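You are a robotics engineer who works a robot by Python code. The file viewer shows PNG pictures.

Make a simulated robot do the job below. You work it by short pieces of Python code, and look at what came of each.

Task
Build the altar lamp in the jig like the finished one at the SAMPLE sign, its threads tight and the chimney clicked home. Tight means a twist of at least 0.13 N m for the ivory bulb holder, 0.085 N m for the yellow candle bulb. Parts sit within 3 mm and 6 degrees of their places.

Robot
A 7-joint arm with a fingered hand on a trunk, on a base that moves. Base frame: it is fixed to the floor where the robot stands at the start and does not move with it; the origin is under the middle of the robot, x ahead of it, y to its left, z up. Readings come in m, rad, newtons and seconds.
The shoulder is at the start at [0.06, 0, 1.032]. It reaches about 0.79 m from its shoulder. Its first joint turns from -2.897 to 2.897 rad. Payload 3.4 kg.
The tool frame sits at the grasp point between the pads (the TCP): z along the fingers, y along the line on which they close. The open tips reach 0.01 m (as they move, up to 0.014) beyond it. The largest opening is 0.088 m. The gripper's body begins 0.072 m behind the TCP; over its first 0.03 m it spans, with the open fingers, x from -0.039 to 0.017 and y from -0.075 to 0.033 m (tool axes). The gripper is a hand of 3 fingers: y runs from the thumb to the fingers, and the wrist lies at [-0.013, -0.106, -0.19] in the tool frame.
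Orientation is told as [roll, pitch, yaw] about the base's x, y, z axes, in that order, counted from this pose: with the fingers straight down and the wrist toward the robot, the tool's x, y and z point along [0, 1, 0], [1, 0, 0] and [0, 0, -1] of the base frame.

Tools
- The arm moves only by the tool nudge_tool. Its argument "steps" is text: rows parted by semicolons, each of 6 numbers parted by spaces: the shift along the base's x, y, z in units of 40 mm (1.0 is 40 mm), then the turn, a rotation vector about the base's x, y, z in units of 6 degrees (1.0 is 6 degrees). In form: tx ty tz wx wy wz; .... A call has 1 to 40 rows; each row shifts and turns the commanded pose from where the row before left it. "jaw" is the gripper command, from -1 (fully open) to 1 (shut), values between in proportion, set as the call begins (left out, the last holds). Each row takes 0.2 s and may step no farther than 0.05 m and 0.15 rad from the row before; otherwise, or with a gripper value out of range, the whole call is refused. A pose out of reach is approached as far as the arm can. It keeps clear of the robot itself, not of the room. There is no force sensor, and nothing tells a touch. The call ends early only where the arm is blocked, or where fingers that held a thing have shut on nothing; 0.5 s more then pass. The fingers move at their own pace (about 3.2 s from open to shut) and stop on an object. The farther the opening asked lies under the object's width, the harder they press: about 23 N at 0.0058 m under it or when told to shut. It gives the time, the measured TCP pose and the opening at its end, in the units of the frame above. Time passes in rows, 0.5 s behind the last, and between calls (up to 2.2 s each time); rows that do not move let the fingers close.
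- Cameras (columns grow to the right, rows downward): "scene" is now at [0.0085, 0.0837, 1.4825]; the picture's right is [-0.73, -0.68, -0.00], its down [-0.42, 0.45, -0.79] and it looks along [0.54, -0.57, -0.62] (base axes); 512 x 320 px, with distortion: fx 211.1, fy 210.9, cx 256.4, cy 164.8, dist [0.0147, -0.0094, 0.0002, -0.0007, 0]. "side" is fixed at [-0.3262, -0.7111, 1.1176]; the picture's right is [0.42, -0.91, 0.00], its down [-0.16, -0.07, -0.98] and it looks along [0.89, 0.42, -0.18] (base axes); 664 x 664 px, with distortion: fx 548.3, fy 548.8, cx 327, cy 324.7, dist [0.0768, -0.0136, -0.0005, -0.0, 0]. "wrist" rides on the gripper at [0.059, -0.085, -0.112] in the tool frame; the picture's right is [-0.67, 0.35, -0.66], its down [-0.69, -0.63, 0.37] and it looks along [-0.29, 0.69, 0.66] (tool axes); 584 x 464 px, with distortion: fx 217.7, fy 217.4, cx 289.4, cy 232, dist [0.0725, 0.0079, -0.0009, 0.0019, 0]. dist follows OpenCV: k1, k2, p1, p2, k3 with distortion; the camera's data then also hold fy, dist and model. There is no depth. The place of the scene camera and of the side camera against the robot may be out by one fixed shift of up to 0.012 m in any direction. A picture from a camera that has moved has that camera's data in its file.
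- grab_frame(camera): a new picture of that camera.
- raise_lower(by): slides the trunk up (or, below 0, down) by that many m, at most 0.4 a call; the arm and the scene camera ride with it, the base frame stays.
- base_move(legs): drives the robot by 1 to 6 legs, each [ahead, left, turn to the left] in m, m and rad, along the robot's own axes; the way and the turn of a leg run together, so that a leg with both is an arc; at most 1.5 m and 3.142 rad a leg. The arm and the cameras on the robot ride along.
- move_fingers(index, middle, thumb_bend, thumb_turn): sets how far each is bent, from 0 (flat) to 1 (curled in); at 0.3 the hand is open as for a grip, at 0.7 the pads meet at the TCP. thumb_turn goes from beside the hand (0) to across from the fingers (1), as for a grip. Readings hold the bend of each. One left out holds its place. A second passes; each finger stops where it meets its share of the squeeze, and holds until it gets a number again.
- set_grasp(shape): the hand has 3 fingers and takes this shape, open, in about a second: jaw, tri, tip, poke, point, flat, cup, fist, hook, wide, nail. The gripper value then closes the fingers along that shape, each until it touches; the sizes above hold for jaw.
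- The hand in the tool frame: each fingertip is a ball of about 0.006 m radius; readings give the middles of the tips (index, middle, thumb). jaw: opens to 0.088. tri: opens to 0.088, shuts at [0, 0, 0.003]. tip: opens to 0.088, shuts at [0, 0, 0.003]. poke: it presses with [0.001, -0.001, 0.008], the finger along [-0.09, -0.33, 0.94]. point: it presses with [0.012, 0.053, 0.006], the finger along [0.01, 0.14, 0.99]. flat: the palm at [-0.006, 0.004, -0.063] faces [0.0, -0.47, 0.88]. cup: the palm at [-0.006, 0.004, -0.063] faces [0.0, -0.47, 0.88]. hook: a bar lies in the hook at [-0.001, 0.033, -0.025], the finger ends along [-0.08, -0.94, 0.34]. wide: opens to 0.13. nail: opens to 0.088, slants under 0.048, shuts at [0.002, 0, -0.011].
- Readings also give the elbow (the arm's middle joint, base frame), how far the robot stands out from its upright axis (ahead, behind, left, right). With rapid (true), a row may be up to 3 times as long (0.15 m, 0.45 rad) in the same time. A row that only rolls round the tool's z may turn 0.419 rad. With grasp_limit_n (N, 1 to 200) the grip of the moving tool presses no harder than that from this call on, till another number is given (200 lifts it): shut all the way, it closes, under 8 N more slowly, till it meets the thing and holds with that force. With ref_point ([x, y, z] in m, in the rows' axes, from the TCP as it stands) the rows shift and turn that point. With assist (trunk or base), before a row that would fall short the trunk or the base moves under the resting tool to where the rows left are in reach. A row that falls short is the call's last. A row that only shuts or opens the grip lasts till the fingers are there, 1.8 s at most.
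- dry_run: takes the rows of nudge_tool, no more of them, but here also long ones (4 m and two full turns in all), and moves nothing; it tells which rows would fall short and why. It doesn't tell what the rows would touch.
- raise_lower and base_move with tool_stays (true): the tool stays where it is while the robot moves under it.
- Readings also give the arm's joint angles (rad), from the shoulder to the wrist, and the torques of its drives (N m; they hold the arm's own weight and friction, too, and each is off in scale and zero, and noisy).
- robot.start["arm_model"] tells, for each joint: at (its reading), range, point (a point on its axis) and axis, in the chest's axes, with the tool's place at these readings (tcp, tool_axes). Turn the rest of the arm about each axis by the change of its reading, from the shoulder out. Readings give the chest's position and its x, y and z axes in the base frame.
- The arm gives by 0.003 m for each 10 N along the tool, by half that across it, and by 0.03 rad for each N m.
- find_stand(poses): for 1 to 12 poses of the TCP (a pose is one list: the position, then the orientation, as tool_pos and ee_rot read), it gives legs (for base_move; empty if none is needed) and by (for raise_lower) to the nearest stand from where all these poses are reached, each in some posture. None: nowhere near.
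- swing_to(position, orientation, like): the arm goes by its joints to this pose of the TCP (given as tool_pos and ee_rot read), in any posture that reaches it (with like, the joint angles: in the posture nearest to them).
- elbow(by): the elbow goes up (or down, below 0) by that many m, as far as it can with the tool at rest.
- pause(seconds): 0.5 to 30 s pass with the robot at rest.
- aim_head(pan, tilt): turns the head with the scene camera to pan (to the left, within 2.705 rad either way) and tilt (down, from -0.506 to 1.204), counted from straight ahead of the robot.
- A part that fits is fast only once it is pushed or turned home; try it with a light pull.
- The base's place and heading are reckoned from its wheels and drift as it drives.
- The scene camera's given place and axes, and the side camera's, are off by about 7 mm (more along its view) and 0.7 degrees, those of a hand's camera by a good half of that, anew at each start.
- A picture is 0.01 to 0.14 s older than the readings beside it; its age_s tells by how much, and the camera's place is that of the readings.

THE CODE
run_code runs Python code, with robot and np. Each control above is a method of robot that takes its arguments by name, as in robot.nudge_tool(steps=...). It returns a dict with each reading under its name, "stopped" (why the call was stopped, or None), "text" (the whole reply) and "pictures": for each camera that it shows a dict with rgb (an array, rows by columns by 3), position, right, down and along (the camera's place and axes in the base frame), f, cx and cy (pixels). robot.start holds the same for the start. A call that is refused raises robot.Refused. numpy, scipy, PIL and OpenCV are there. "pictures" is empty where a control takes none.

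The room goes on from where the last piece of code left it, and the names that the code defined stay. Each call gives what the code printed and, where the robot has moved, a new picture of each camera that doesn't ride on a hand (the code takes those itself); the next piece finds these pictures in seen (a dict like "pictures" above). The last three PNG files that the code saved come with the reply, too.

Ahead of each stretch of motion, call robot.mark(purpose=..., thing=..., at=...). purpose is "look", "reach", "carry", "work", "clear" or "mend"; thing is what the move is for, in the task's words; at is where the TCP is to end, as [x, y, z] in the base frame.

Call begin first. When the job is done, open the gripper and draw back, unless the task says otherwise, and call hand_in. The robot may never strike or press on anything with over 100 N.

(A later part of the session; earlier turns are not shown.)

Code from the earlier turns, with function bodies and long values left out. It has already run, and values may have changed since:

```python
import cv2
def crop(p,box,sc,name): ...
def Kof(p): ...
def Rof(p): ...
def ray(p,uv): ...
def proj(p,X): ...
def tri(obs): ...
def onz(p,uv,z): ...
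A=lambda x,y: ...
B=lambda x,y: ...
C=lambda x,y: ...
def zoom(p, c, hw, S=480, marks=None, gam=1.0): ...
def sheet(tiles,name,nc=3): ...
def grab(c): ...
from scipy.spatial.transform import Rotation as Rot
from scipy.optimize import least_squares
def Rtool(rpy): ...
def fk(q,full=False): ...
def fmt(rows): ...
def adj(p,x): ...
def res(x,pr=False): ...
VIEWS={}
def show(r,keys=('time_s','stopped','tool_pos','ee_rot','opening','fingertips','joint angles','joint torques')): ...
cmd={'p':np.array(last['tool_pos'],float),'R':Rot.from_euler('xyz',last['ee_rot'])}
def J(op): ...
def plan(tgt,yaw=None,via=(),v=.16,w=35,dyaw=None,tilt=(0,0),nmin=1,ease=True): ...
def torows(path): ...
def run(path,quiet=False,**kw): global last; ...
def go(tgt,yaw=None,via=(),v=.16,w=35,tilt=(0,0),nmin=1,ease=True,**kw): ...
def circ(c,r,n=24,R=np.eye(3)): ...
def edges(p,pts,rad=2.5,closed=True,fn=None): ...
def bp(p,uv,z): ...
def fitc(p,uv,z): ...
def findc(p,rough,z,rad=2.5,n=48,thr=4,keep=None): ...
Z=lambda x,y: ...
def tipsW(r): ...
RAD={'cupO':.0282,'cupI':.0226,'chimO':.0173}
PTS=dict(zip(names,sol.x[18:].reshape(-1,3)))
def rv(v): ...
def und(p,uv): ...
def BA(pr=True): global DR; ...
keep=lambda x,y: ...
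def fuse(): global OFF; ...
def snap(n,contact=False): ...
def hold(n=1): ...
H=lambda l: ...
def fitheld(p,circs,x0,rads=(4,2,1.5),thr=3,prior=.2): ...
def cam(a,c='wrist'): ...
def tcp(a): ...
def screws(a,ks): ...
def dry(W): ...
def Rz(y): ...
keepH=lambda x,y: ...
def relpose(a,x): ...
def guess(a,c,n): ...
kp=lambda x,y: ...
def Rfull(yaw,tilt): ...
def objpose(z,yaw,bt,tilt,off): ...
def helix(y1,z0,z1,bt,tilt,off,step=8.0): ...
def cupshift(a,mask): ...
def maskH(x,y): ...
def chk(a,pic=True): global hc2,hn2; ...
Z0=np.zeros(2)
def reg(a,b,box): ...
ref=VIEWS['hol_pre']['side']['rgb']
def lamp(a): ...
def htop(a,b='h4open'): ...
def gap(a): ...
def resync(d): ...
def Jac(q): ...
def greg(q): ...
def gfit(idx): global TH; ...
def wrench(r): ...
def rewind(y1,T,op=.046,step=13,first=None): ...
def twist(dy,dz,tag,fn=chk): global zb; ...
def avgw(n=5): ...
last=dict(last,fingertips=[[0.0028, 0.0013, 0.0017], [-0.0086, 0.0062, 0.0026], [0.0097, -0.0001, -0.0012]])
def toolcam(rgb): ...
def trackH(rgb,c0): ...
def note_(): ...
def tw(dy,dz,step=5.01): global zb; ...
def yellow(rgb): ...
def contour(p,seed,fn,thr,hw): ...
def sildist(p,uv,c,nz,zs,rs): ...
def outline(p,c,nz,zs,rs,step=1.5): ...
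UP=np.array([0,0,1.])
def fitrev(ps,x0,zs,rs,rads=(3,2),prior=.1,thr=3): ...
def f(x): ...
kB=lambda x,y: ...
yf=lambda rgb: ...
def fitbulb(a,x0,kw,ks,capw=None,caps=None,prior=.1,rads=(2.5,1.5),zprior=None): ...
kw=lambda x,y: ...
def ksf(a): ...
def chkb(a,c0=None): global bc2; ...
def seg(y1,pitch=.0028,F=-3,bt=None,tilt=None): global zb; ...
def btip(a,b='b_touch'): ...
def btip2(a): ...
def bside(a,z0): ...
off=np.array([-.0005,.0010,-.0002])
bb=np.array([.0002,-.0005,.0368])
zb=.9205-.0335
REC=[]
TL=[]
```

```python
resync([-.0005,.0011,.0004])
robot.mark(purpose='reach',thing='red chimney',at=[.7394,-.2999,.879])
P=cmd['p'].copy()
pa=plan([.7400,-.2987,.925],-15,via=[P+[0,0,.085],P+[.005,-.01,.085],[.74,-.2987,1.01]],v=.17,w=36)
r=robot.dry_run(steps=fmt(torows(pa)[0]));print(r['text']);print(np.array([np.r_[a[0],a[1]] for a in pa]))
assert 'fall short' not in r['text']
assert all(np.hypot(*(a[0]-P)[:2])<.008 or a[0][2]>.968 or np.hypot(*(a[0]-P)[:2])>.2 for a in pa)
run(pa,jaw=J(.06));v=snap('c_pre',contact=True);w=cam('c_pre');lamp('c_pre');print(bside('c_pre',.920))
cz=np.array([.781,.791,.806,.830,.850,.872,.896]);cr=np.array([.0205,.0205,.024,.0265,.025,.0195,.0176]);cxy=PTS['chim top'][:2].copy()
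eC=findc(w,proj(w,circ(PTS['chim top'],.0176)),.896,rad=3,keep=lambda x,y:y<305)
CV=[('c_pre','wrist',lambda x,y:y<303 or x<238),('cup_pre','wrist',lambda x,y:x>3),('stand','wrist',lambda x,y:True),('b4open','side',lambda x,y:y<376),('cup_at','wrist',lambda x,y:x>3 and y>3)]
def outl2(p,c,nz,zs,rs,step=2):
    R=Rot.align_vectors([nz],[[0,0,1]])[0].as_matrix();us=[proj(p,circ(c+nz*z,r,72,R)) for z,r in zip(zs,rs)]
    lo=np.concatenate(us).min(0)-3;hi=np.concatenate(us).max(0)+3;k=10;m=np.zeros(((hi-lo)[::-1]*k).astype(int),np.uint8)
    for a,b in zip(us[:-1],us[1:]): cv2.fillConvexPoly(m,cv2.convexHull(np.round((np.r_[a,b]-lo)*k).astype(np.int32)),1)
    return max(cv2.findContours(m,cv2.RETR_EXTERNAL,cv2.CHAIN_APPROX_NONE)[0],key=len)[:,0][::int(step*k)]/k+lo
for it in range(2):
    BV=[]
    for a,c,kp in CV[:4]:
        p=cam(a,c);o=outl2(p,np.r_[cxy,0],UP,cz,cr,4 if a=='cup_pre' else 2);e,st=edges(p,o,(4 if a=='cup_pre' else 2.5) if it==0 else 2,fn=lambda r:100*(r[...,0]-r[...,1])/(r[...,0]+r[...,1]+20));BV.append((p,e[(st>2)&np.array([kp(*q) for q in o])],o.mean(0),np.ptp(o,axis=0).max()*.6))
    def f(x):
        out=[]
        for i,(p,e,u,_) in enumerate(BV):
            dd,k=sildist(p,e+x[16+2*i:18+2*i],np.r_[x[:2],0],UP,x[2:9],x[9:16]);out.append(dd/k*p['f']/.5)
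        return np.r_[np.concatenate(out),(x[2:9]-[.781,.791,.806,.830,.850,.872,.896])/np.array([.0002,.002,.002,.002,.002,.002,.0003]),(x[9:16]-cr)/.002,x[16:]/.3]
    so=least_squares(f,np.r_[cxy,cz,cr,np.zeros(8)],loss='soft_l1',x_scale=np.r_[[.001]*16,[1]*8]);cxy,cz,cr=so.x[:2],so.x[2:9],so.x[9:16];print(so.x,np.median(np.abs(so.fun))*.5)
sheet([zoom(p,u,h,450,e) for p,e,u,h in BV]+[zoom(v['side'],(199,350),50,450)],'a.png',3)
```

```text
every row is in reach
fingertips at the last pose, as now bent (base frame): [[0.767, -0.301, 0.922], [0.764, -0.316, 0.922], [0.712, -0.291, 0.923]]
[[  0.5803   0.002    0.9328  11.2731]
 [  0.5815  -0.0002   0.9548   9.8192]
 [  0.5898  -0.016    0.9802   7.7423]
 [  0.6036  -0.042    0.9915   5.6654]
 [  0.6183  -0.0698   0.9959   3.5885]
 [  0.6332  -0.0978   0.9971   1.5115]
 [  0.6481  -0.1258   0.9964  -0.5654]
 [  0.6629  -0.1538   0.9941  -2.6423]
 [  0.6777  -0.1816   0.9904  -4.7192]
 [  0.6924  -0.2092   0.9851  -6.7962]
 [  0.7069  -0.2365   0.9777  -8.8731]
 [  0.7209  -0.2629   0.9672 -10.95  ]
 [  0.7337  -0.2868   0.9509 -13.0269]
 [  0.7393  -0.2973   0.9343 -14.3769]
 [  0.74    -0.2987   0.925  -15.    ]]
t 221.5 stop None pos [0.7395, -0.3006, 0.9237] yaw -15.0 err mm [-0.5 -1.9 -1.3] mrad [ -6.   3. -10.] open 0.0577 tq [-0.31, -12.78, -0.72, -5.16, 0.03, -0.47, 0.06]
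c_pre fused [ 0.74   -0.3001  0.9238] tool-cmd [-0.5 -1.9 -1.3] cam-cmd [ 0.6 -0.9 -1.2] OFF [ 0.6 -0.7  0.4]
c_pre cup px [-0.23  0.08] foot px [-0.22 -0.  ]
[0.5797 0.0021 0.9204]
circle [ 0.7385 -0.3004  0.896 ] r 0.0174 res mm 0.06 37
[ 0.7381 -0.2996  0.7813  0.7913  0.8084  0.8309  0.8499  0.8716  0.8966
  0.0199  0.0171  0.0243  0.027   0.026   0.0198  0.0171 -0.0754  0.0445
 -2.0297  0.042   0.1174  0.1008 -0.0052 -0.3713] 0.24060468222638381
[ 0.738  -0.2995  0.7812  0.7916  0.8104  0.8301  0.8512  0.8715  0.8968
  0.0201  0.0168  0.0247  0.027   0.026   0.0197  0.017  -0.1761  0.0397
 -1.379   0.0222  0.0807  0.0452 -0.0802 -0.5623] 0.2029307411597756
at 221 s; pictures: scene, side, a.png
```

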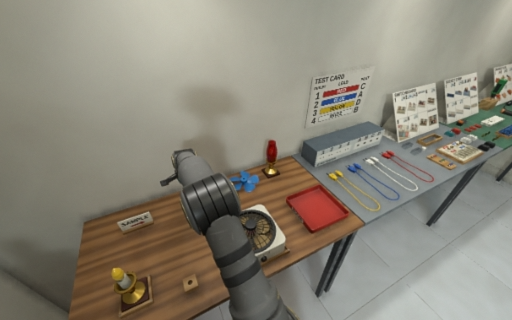

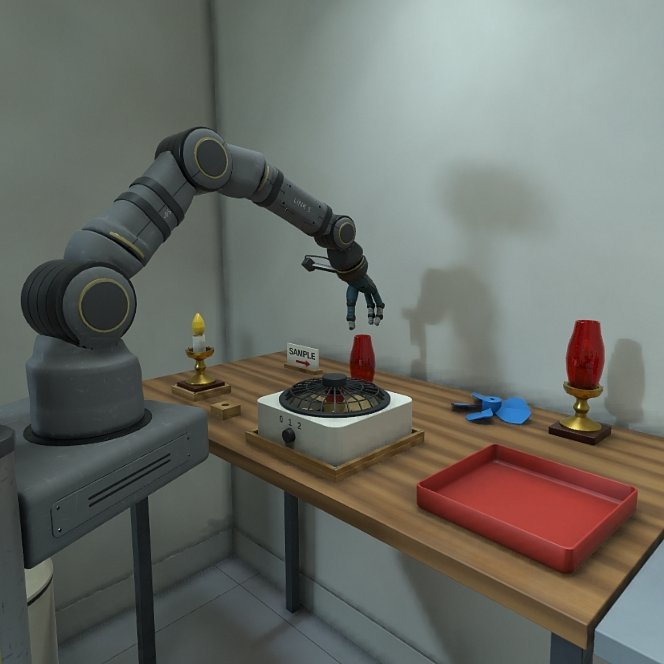

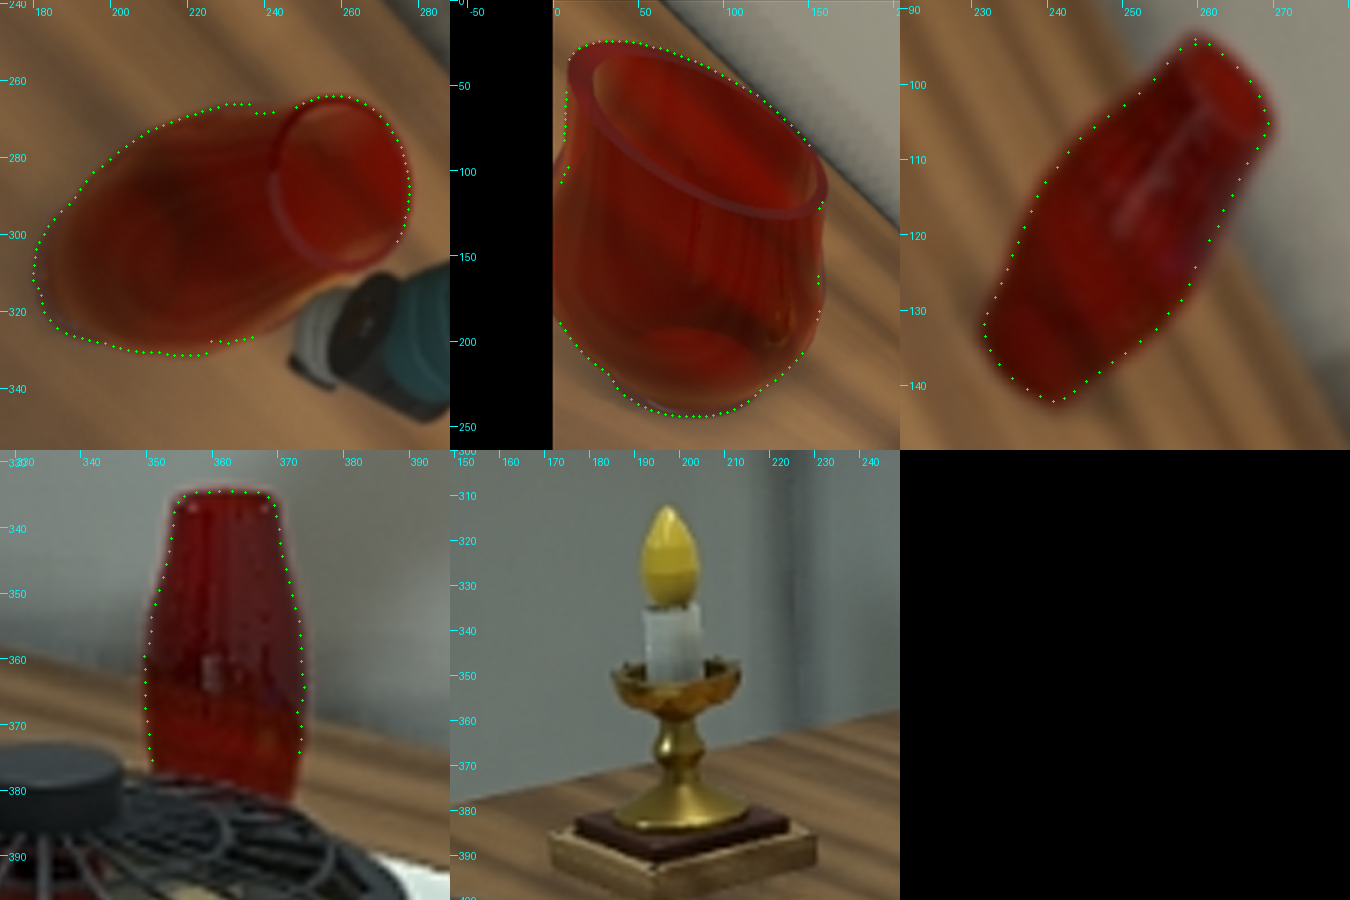

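```python
off=np.array([0,-.0012,-.0012]);CHX=np.array([.7384,-.3002])
T=np.r_[CHX,.877]-Rz(-15)@[-.0012,-.0006,0]-off
go(T,-15,v=.06,tilt=(.25,-.1))
v=snap('c_at',contact=True);w=cam('c_at')
e=findc(w,proj(w,circ(np.r_[CHX,.896],.0175)),.896,rad=2.5,keep=lambda x,y:x<305 and y<292);cc,cn=relpose('c_at',np.r_[fitc(w,e,.896)[0],0,0])
t1=zoom(w,(265,283),65,650,np.r_[e,proj(w,tipsW(v['r']))],gam=.8)
if np.abs(cc[:2]-[-.0012,-.0006]).max()<.002:
    run(hold(1),jaw=1,grasp_limit_n=14);print(last['fingertips'])
    v=snap('c_grip',contact=True);w=cam('c_grip')
sheet([t1,zoom(w,(265,283),65,650,e,gam=.8),zoom(v['side'],(362,350),35,650)],'a.png')
```

```text
t 223.2 stop None pos [0.7392, -0.2983, 0.8766] yaw -15.0 err mm [-0.1 -0.3 -1.6] mrad [-3. -1. -7.] open 0.0577 tq [-0.19, -12.54, -0.49, -4.86, 0.06, -0.54, 0.04]
c_at fused [ 0.7397 -0.2987  0.8773] tool-cmd [-0.1 -0.3 -1.6] cam-cmd [ 1.  -1.1 -0.2] OFF [ 0.6 -0.7  0.4]
circle [ 0.7388 -0.2999  0.896 ] r 0.0173 res mm 0.05 17
in tool: centre [-0.0014 -0.0005 -0.0187] axis [ 0.0007  0.0031 -1.    ]
t 225.0 stop None pos [0.7391, -0.2983, 0.877] yaw -15.0 err mm [-0.2 -0.3 -1.2] mrad [-5. -0. -7.] open 0.0338 tq [-0.21, -12.05, -0.55, -4.79, 0.01, -0.26, 0.04]
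[[0.0049, 0.0221, 0.0028], [-0.01, 0.0225, 0.003], [-0.0001, -0.0248, 0.0022]]
c_grip fused [ 0.7396 -0.2988  0.8777] tool-cmd [-0.2 -0.3 -1.2] cam-cmd [ 0.9 -1.2  0.3] OFF [ 0.6 -0.7  0.4]
at 225 s; pictures: scene, side, a.png
```

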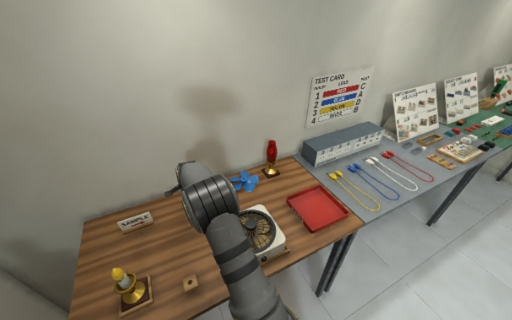

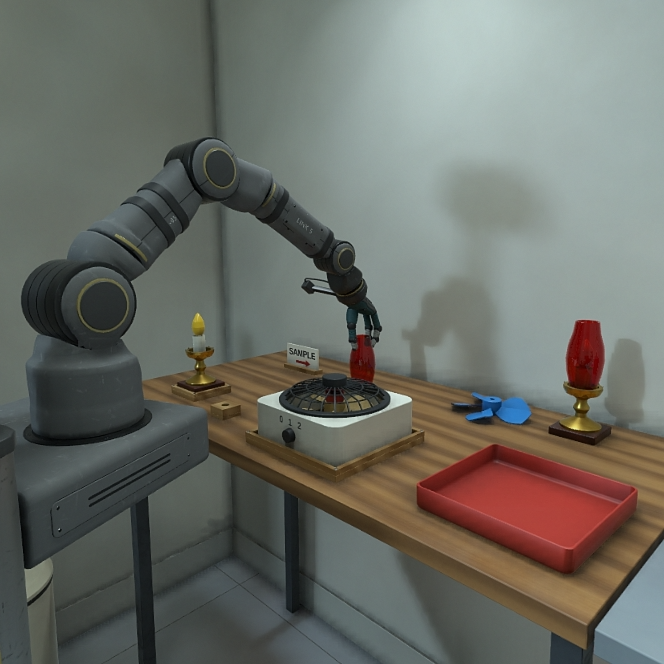

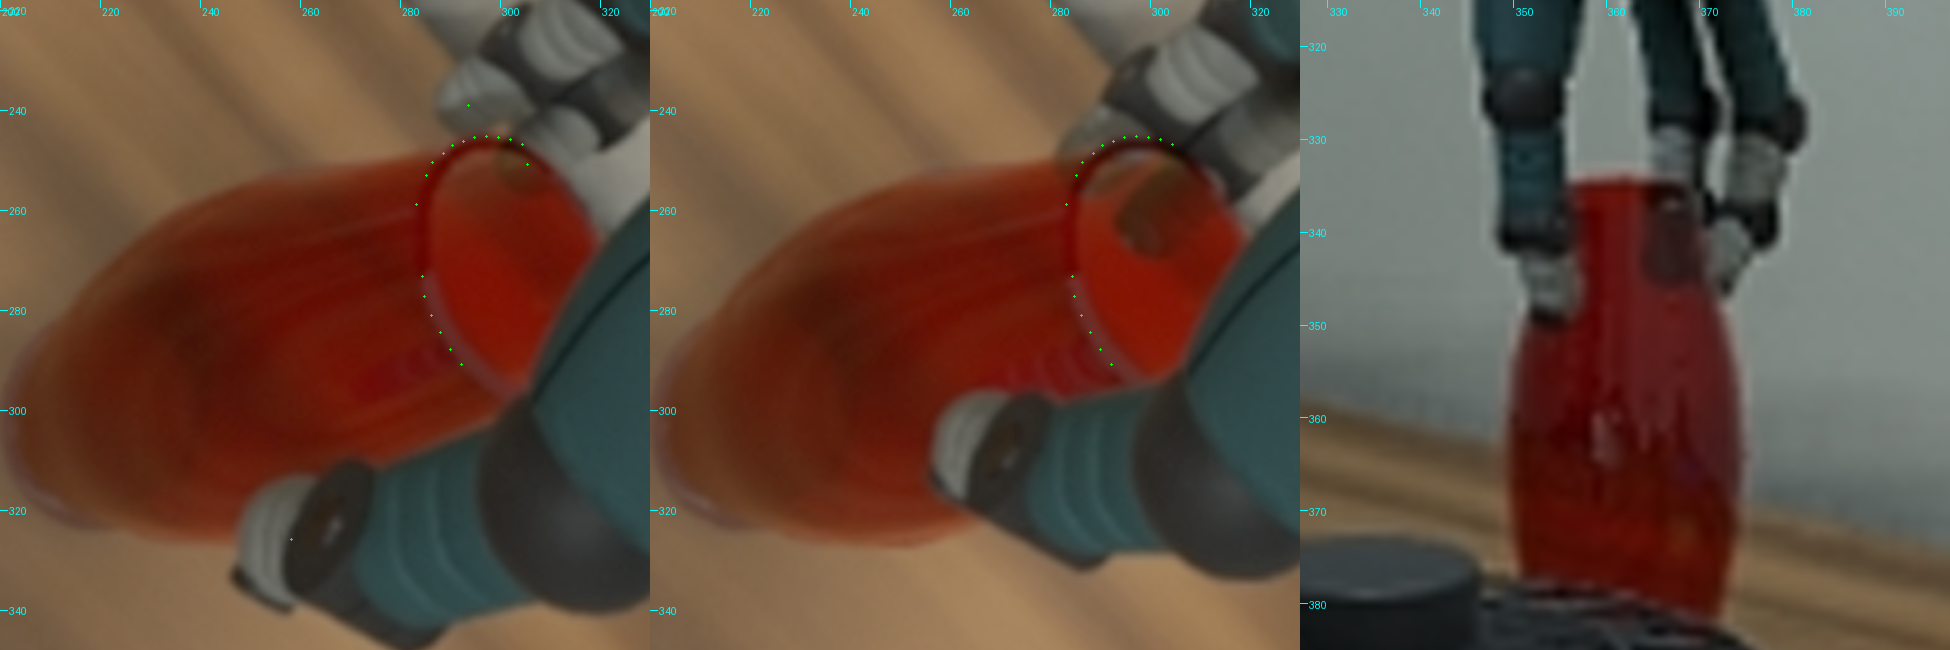

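```python
robot.mark(purpose='carry',thing='red chimney',at=[.5805,.003,.960])
P=cmd['p'].copy();T=np.array([.5805,.004,1.063])
pa=plan(T,-12,via=[P+[0,0,.17],[.69,-.21,1.10],T+[0,0,.035]],v=.15,tilt=(.25,-.1))
r=robot.dry_run(steps=fmt(torows(pa)[0]));print(r['text']);print(np.array([np.r_[a[0],a[1]] for a in pa]))
assert 'fall short' not in r['text']
run(pa);print(last['fingertips'],np.round(wrench(last)[0],2))
v=snap('c_over',contact=True);w=cam('c_over');s2=cam('c_over','side')
sheet([zoom(w,(255,290),80,800,gam=.8),zoom(v['side'],(196,305),62,800)],'a.png')
```

```text
every row is in reach
fingertips at the last pose, as now bent (base frame): [[0.603, 0.004, 1.06], [0.599, -0.011, 1.06], [0.556, 0.009, 1.061]]
[[  0.7392  -0.2979   0.8884 -14.9344]
 [  0.7386  -0.2968   0.9088 -14.8031]
 [  0.7365  -0.2929   0.9377 -14.6156]
 [  0.7325  -0.2856   0.9657 -14.4281]
 [  0.7263  -0.2742   0.9918 -14.2406]
 [  0.7178  -0.2585   1.0149 -14.0531]
 [  0.7075  -0.2393   1.0343 -13.8656]
 [  0.6959  -0.2174   1.0498 -13.6781]
 [  0.6834  -0.1939   1.0618 -13.4906]
 [  0.6705  -0.1693   1.0708 -13.3031]
 [  0.6573  -0.1441   1.0773 -13.1156]
 [  0.6439  -0.1185   1.0817 -12.9281]
 [  0.6304  -0.0927   1.0841 -12.7406]
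 [  0.617   -0.0667   1.0845 -12.5531]
 [  0.6036  -0.0408   1.0828 -12.3656]
 [  0.5904  -0.0153   1.0778 -12.1781]
 [  0.5825   0.0001   1.0703 -12.0563]
 [  0.5805   0.004    1.063  -12.    ]]
t 229.9 stop None pos [0.5808, 0.0051, 1.0618] yaw -12.0 err mm [ 0.3  1.1 -1.2] mrad [-5.  2. -3.] open 0.0329 tq [0.31, -6.35, -0.43, -5.86, -0.23, -0.29, 0.01]
[[0.0049, 0.0221, 0.0028], [-0.0094, 0.0222, 0.0029], [0.001, -0.0242, 0.0022]] [-0.19 -0.41  0.14  0.01  0.01  0.02]
c_over fused [0.5812 0.0049 1.0622] tool-cmd [ 0.3  1.1 -1.2] cam-cmd [ 1.2  0.7 -0.4] OFF [ 0.6 -0.7  0.4]
at 230 s; pictures: scene, side, a.png
```

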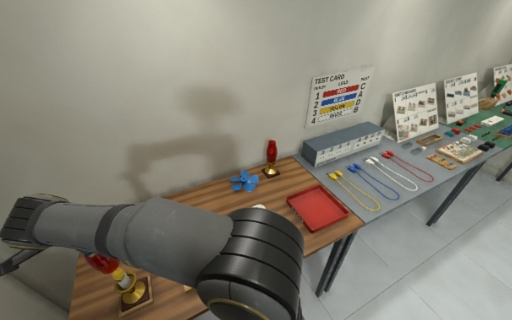

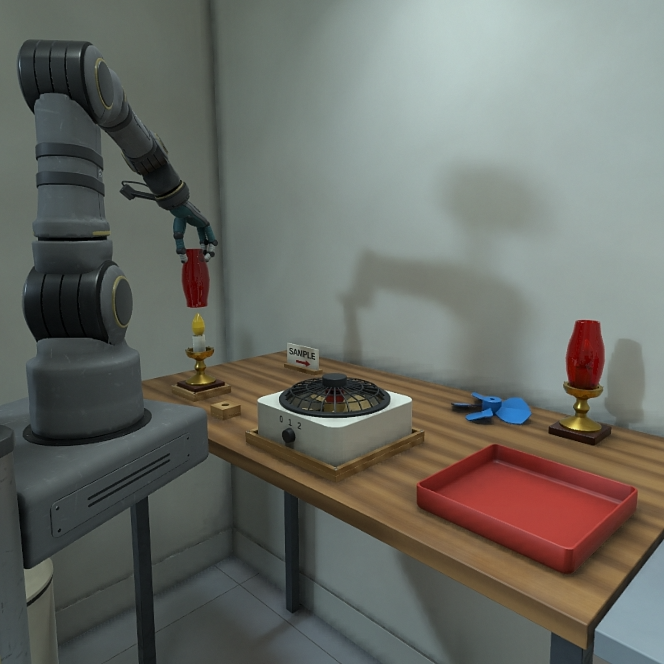

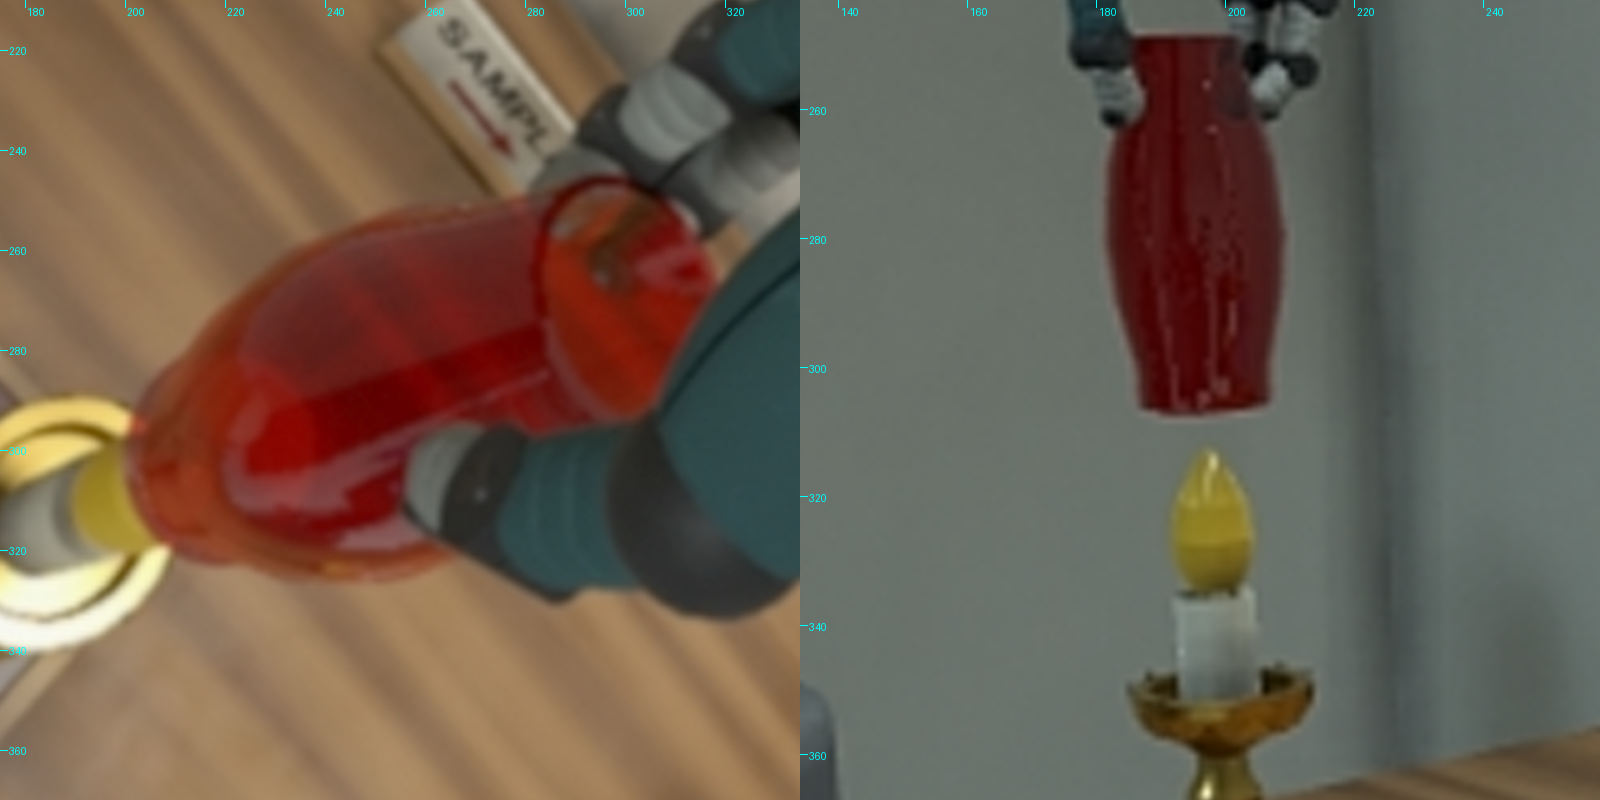

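```python
CZ=np.array([0,.010,.029,.049,.070,.090,.115]);CR=np.array([.0203,.0203,.0247,.027,.026,.0197,.0174])
def fitchim(a,x0,foot=True,prof=False,rads=(2.5,1.5)):
    global CZ,CR
    w=cam(a);s2=cam(a,'side');x=np.array(x0,float);yt=proj(s2,tcp(a))[0][1]
    for rad in rads:
        R=rv(np.r_[x[3:5],0]);nz=R[:,2];Es=[]
        for p,keep in[(w,lambda u,v:(u<258 or (v<262 and u<278)) and (foot or u>222)),(s2,lambda u,v:(v>yt+7 and v<344) or (v<yt-6 and 189<u-(v-250)*.04<198))]:
            o=outl2(p,x[:3],nz,CZ,CR,2 if p is w else 1.2);e,st=edges(p,o,rad);Es.append((p,e[(st>2)&np.array([keep(*q) for q in o])]))
        o=proj(w,circ(x[:3]+nz*CZ[-1],.0174,60,R));et,st=edges(w,o,rad);et=et[(st>2)&((o[:,0]<300)&(o[:,1]<290)|(o[:,1]<262))];dt=np.c_[und(w,et),np.ones(len(et))]@Rof(w).T
        def f(t):
            nz=rv(np.r_[t[3:5],0])[:,2];out=[];zs,rs=(CZ+np.r_[0,t[12:17],0],t[5:12]) if prof else (CZ,CR)
            for p,e in Es:
                dd,k=sildist(p,e,t[:3],nz,zs,rs);out.append(dd/k*p['f']/.3)
            c=t[:3]+nz*CZ[-1];k=((c-w['position'])@nz)/(dt@nz);out.append((np.linalg.norm(w['position']+dt*k[:,None]-c,axis=1)-.0174)/k*w['f']/.4)
            if prof: out+=[(rs-CR)/.001,t[12:17]/.001]
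            return np.concatenate(out)
        so=least_squares(f,np.r_[x,CR,np.zeros(5)] if prof else x,loss='soft_l1',x_scale=.01);x=so.x[:5]
        if prof: CR=so.x[5:12];CZ=CZ+np.r_[0,so.x[12:17],0]
    nz=rv(np.r_[x[3:5],0])[:,2]
    print('chimney foot',x[:3],'tilt deg',np.degrees(x[3:5]),'res px %.2f'%(np.median(np.abs(so.fun))*.3))
    return x,[outl2(p,x[:3],nz,CZ,CR,2) for p in(w,s2)]
x,ol=fitchim('c_over',guess('c_over',np.array([-.0015,-.0006,.097]),np.array([0,0,-1.])),prof=True);print(CZ,CR);cc,cn=relpose('c_over',x)
CUP=np.array([.5803,.0018,.8732])
km=lambda u,v:u<199 or v>321
xc,ec=fitheld(w,[(0,RAD['cupO'],60,lambda u,v:km(u,v)),(0,RAD['cupI'],60,lambda u,v:km(u,v) and not 303<v<326)],np.r_[CUP,0,0],rads=(2.5,1.5),prior=.002)
o_=w['position'];print('cup seen at rim height',o_+(xc[:3]-o_)*(.8732-o_[2])/(xc[2]-o_[2]))
sheet([zoom(w,(240,295),85,800,np.r_[ol[0],ec],gam=.8),zoom(v['side'],(196,305),62,800,np.r_[ol[1],proj(s2,circ(CUP,.0286))])],'a.png')
```

```text
chimney foot [0.5815 0.004  0.9652] tilt deg [ 0.5481 -0.7296] res px 0.21
[0.     0.0106 0.0295 0.0523 0.0713 0.0901 0.115 ] [0.0208 0.0197 0.0254 0.0279 0.0269 0.0212 0.0195]
in tool: centre [-0.0008  0.0003  0.097 ] axis [-0.0121 -0.0086 -0.9999]
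held [0.5799 0.0031 0.8744] tilt deg [0.0121 0.0021] sd [0.0001 0.0002 0.0006 0.002  0.002 ] res px 0.0986261527126642
cup seen at rim height [0.5802 0.0028 0.8732]
at 230 s; pictures: a.png
```

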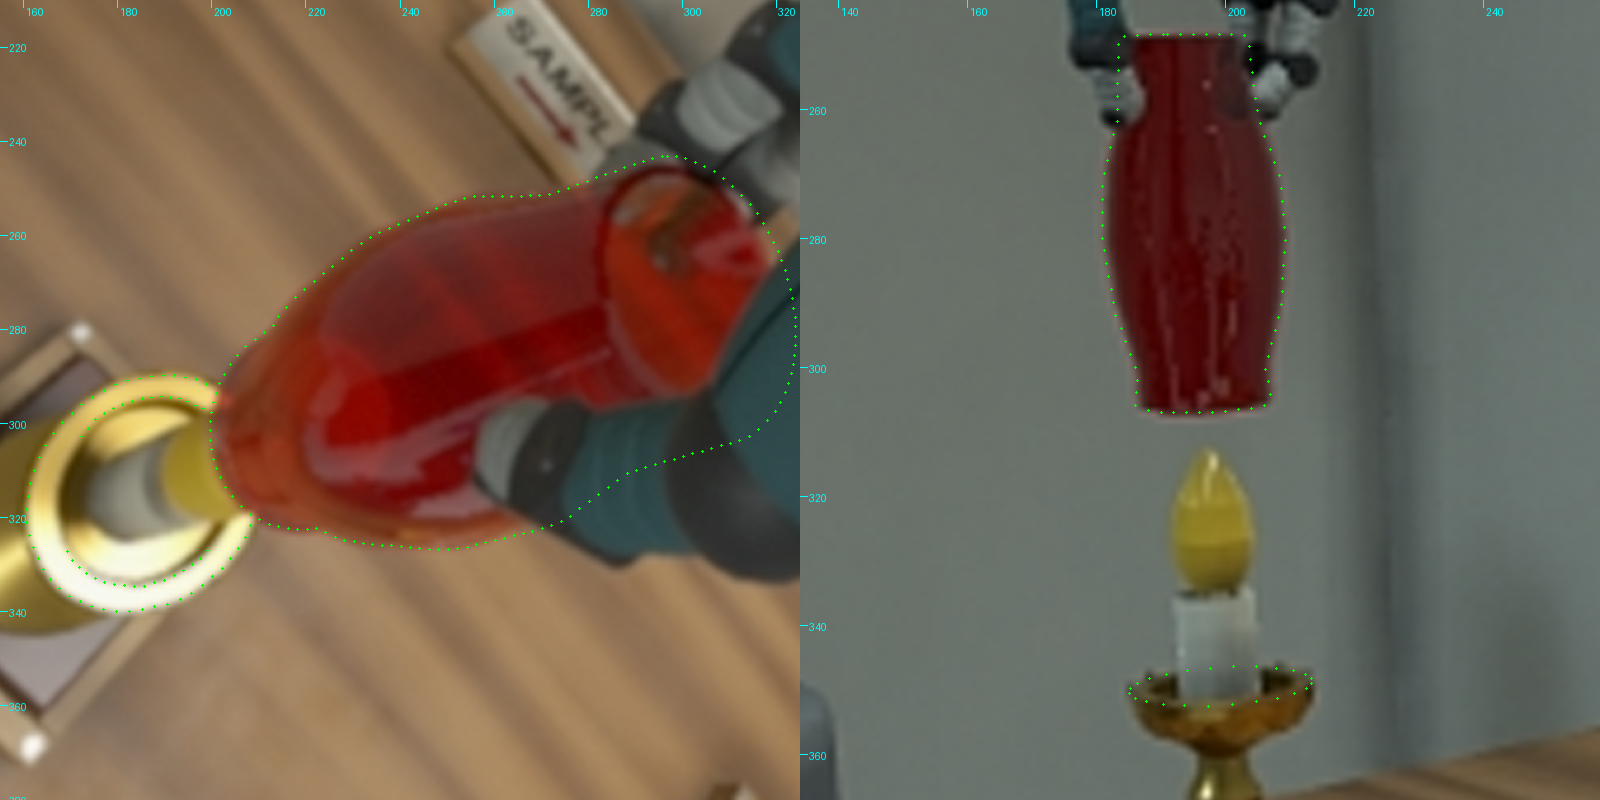

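```python
CR[-1]=.0175;CR[-2]=.0206
def aimfoot(a,x,target,k=1.):
    """commanded pose that sets the foot on target, upright"""
    dR=Rot.from_rotvec(-k*np.r_[x[3:5],0]);r=x[:3]-tcp(a)
    T=np.array(target)-dR.apply(r)-(tcp(a)-cmd['p']);e=(dR*cmd['R']).as_euler('xyz',degrees=True);return T,e[2],e[:2]
T,yw,tl=aimfoot('c_over',x,[.5803,.0022,.878],.9);print(T,yw,tl)
go(T,yw,via=[T+[0,0,.08],T+[0,0,.07]],v=.06,tilt=tl);print(np.round(wrench(last)[0],2))
v=snap('c_low',contact=True);w=cam('c_low');s2=cam('c_low','side');lamp('c_low')
x,ol=fitchim('c_low',guess('c_low',cc,cn));cc,cn=relpose('c_low',x)
xc,ec=fitheld(w,[(0,RAD['cupO'],60,lambda u,v:u<212)],np.r_[CUP,0,0],rads=(2.5,1.5),prior=.002)
o_=w['position'];print('cup seen at rim height',o_+(xc[:3]-o_)*(.8732-o_[2])/(xc[2]-o_[2]))
sheet([zoom(w,(225,300),45,800,np.r_[ol[0],ec],gam=.8),zoom(v['side'],(198,335),30,800,np.r_[ol[1],proj(s2,circ(CUP,.0286))])],'a.png')
```

```text
[0.5804 0.003  0.9758] -12.001835376036723 [-0.369   0.4397]
t 232.2 stop None pos [0.5813, 0.0027, 0.9752] yaw -12.0 err mm [ 0.9 -0.3 -0.6] mrad [-2. -6. -4.] open 0.033 tq [0.06, -6.74, -0.21, -4.97, -0.33, -0.3, 0.09]
[ 0.77 -0.07 -0.89 -0.01 -0.01 -0.04]
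c_low fused [0.582  0.0024 0.9751] tool-cmd [ 0.9 -0.3 -0.6] cam-cmd [ 2.2 -0.9 -0.9] OFF [ 0.6 -0.7  0.4]
c_low cup px [-0.25  0.09] foot px [-0.24  0.02]
chimney foot [0.5816 0.0012 0.8785] tilt deg [ 0.1966 -0.3577] res px 0.27
in tool: centre [-0.0005  0.      0.0966] axis [-0.012  -0.0069 -0.9999]
held [0.5809 0.0014 0.8729] tilt deg [ 0.0015 -0.0041] sd [0.0004 0.0004 0.0016 0.002  0.002 ] res px 0.07194049246542944
cup seen at rim height [0.5808 0.0015 0.8732]
at 232 s; pictures: scene, side, a.png
```

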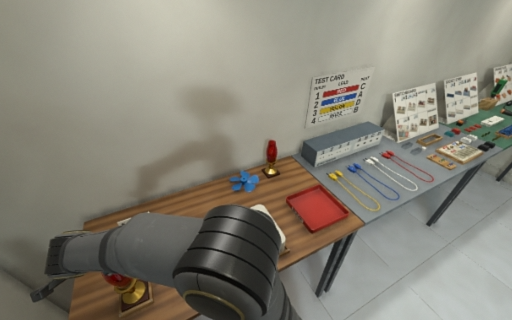

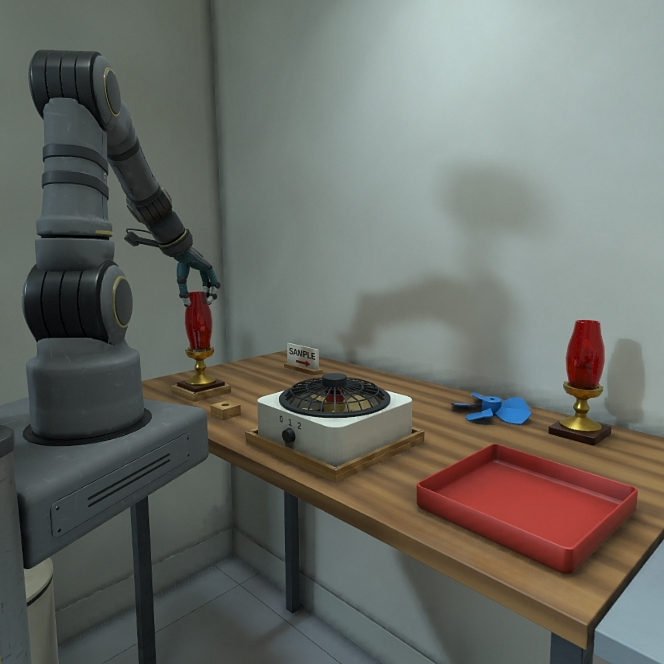

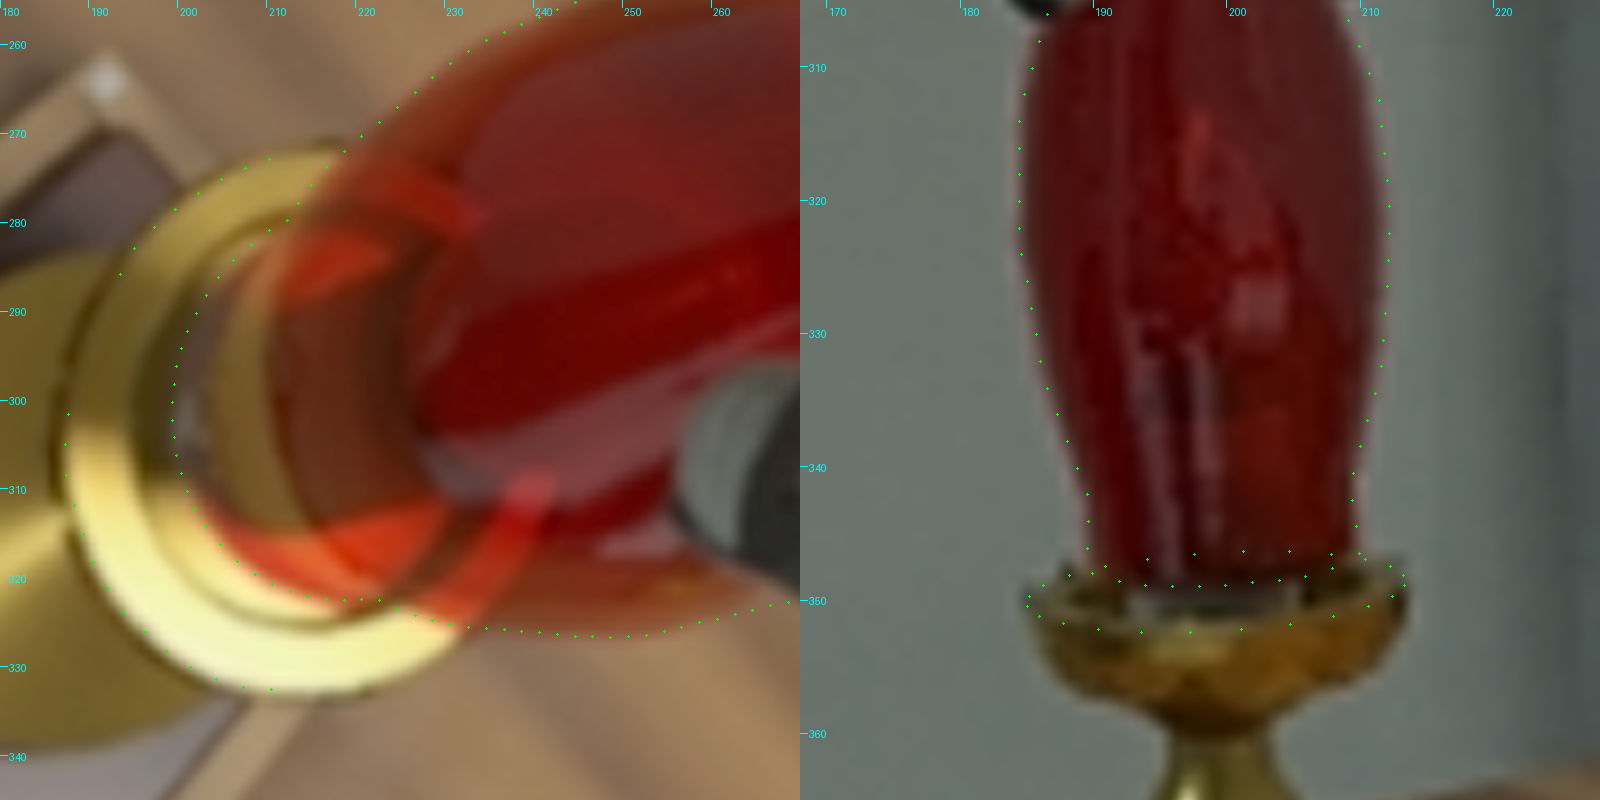

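```python
robot.mark(purpose='work',thing='red chimney',at=[.581,.003,.957])
REC=[];z_low=cmd['p'][2];imL=VIEWS['c_low']['side']['rgb']
def ctop(im):
    im=im.astype(float);f=(im[...,0]-im[...,1])/(im[...,0]+im[...,1]+10);pr=f[286:312,192:199].mean(1);t=np.linspace(286,311,501);q=np.interp(t,np.arange(286,312),pr)
    return t[np.argmax(q>(pr[0]+pr[-3:].mean())/2)]
pxm=(proj(s2,[.58,.002,.98])[0]-proj(s2,[.58,.002,.99])[0])[1]/.01;c0=ctop(imL)
def step(d,**kw):
    go(cmd['p']+d,cmd['yaw'],v=.02,tilt=cmd['tilt'],quiet=True,**kw);W_=note_();zf=.8785-(ctop(REC[-1][3])-c0)/pxm
    print('     cmd foot %.4f seen foot %.4f tcp z %.4f'%(.8785+cmd['p'][2]-z_low,zf,last['tool_pos'][2]),'lamp',reg(ref,REC[-1][3],(183,355,217,371)).round(2));return W_,zf
W_,zf=step([-.001,.0005,-.008])
for i in range(5):
    if W_[2]<-7 or np.hypot(*W_[:2])>3.5: break
    W_,zf=step([0,0,-.0025])
sheet([zoom(REC[-1][2],(250,290),70,700,gam=.8),zoom(REC[-1][3],(198,335),55,700)],'a.png')
```

```text
yaw -12.001835376036723 t 233.6 W [ 0.94  0.01 -0.77 -0.01 -0.01 -0.09] d7 0.08 [[0.0049, 0.0221, 0.0028], [-0.0094, 0.0222, 0.0029], [0.0003, -0.0244, 0.0024]] 0.033
     cmd foot 0.8705 seen foot 0.8708 tcp z 0.9681 lamp [-0.25  0.1 ]
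  yaw -12.001835376036723 t 234.2 W [ 0.02 -0.12  0.59 -0.   -0.01 -0.07] d7 0.06 [[0.0049, 0.0221, 0.0028], [-0.0094, 0.0222, 0.0029], [0.0003, -0.0244, 0.0024]] 0.033
     cmd foot 0.8680 seen foot 0.8682 tcp z 0.9646 lamp [-0.26  0.09]
  yaw -12.001835376036723 t 234.7 W [ 0.14  0.25 -1.41 -0.01 -0.01 -0.06] d7 0.05 [[0.0049, 0.0221, 0.0028], [-0.0094, 0.0222, 0.0029], [0.0003, -0.0244, 0.0024]] 0.033
     cmd foot 0.8655 seen foot 0.8661 tcp z 0.9632 lamp [-0.26  0.08]
  yaw -12.001835376036723 t 236.2 W [-2.51  0.48 -3.34 -0.   -0.   -0.04] d7 -0.02 [[0.0049, 0.0221, 0.0028], [-0.0094, 0.0222, 0.0029], [0.0003, -0.0244, 0.0024]] 0.0327
     cmd foot 0.8630 seen foot 0.8653 tcp z 0.9606 lamp [-0.33  0.09]
  yaw -12.001835376036723 t 236.9 W [-1.74  0.68 -9.83  0.   -0.01 -0.07] d7 -0.02 [[0.0049, 0.0221, 0.0028], [-0.0089, 0.0229, 0.0035], [0.0003, -0.0244, 0.0024]] 0.0338
     cmd foot 0.8605 seen foot 0.8653 tcp z 0.9608 lamp [-0.32  0.09]
at 237 s; pictures: scene, side, a.png
```

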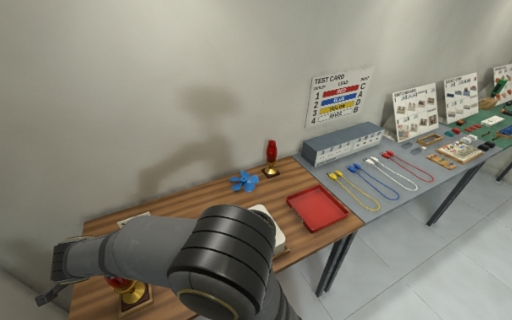

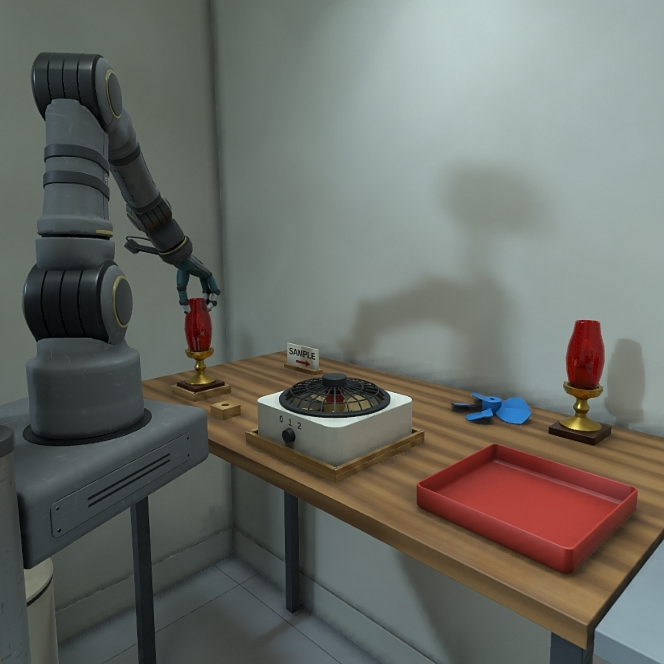

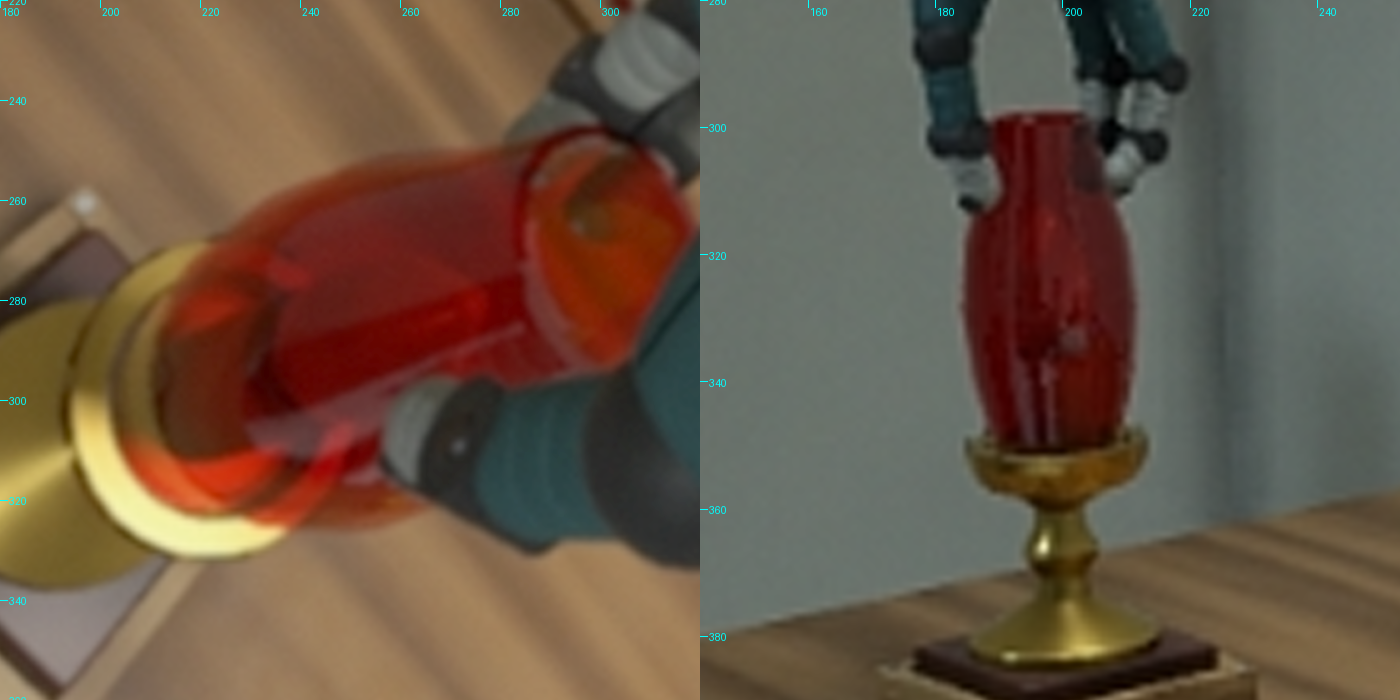

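```python
W_,zf=step([.0003,-.0001,-.002],jaw=1,grasp_limit_n=22)
for i in range(4):
    if zf<.8641 or W_[2]<-28 or np.hypot(*W_[:2])>5: break
    W_,zf=step([0,0,-.002])
sheet([zoom(REC[-1][2],(250,290),70,700,gam=.8),zoom(REC[-1][3],(198,335),55,700)],'a.png')
```

```text
yaw -12.001835376036723 t 237.5 W [ -1.91  -0.69 -11.79   0.     0.    -0.01] d7 -0.14 [[0.0049, 0.0221, 0.0028], [-0.0094, 0.023, 0.0032], [0.0005, -0.0238, 0.0015]] 0.0316
     cmd foot 0.8585 seen foot 0.8652 tcp z 0.9608 lamp [-0.31  0.1 ]
  yaw -12.001835376036723 t 237.9 W [ -1.15  -0.5  -15.75  -0.    -0.01  -0.08] d7 -0.08 [[0.0049, 0.0221, 0.0028], [-0.0094, 0.023, 0.0032], [0.0005, -0.0238, 0.0015]] 0.0315
     cmd foot 0.8565 seen foot 0.8653 tcp z 0.9606 lamp [-0.31  0.1 ]
  yaw -12.001835376036723 t 238.4 W [ -0.77  -0.18 -20.58  -0.01  -0.    -0.1 ] d7 -0.08 [[0.0049, 0.0221, 0.0028], [-0.0094, 0.023, 0.0032], [0.0005, -0.0238, 0.0015]] 0.0313
     cmd foot 0.8545 seen foot 0.8652 tcp z 0.9603 lamp [-0.31  0.1 ]
  yaw -12.001835376036723 t 239.0 W [ -0.54   0.06 -24.88  -0.01  -0.    -0.1 ] d7 -0.11 [[0.0049, 0.0221, 0.0028], [-0.01, 0.022, 0.0026], [0.0005, -0.0238, 0.0015]] 0.0317
     cmd foot 0.8525 seen foot 0.8653 tcp z 0.9600 lamp [-0.3  0.1]
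  yaw -12.001835376036723 t 239.5 W [ -0.31   0.9  -26.68   0.     0.01  -0.01] d7 -0.18 [[0.0049, 0.0221, 0.0028], [-0.01, 0.022, 0.0026], [-0.0004, -0.0253, 0.002]] 0.0319
     cmd foot 0.8505 seen foot 0.8653 tcp z 0.9596 lamp [-0.31  0.1 ]
at 240 s; pictures: scene, side, a.png
```

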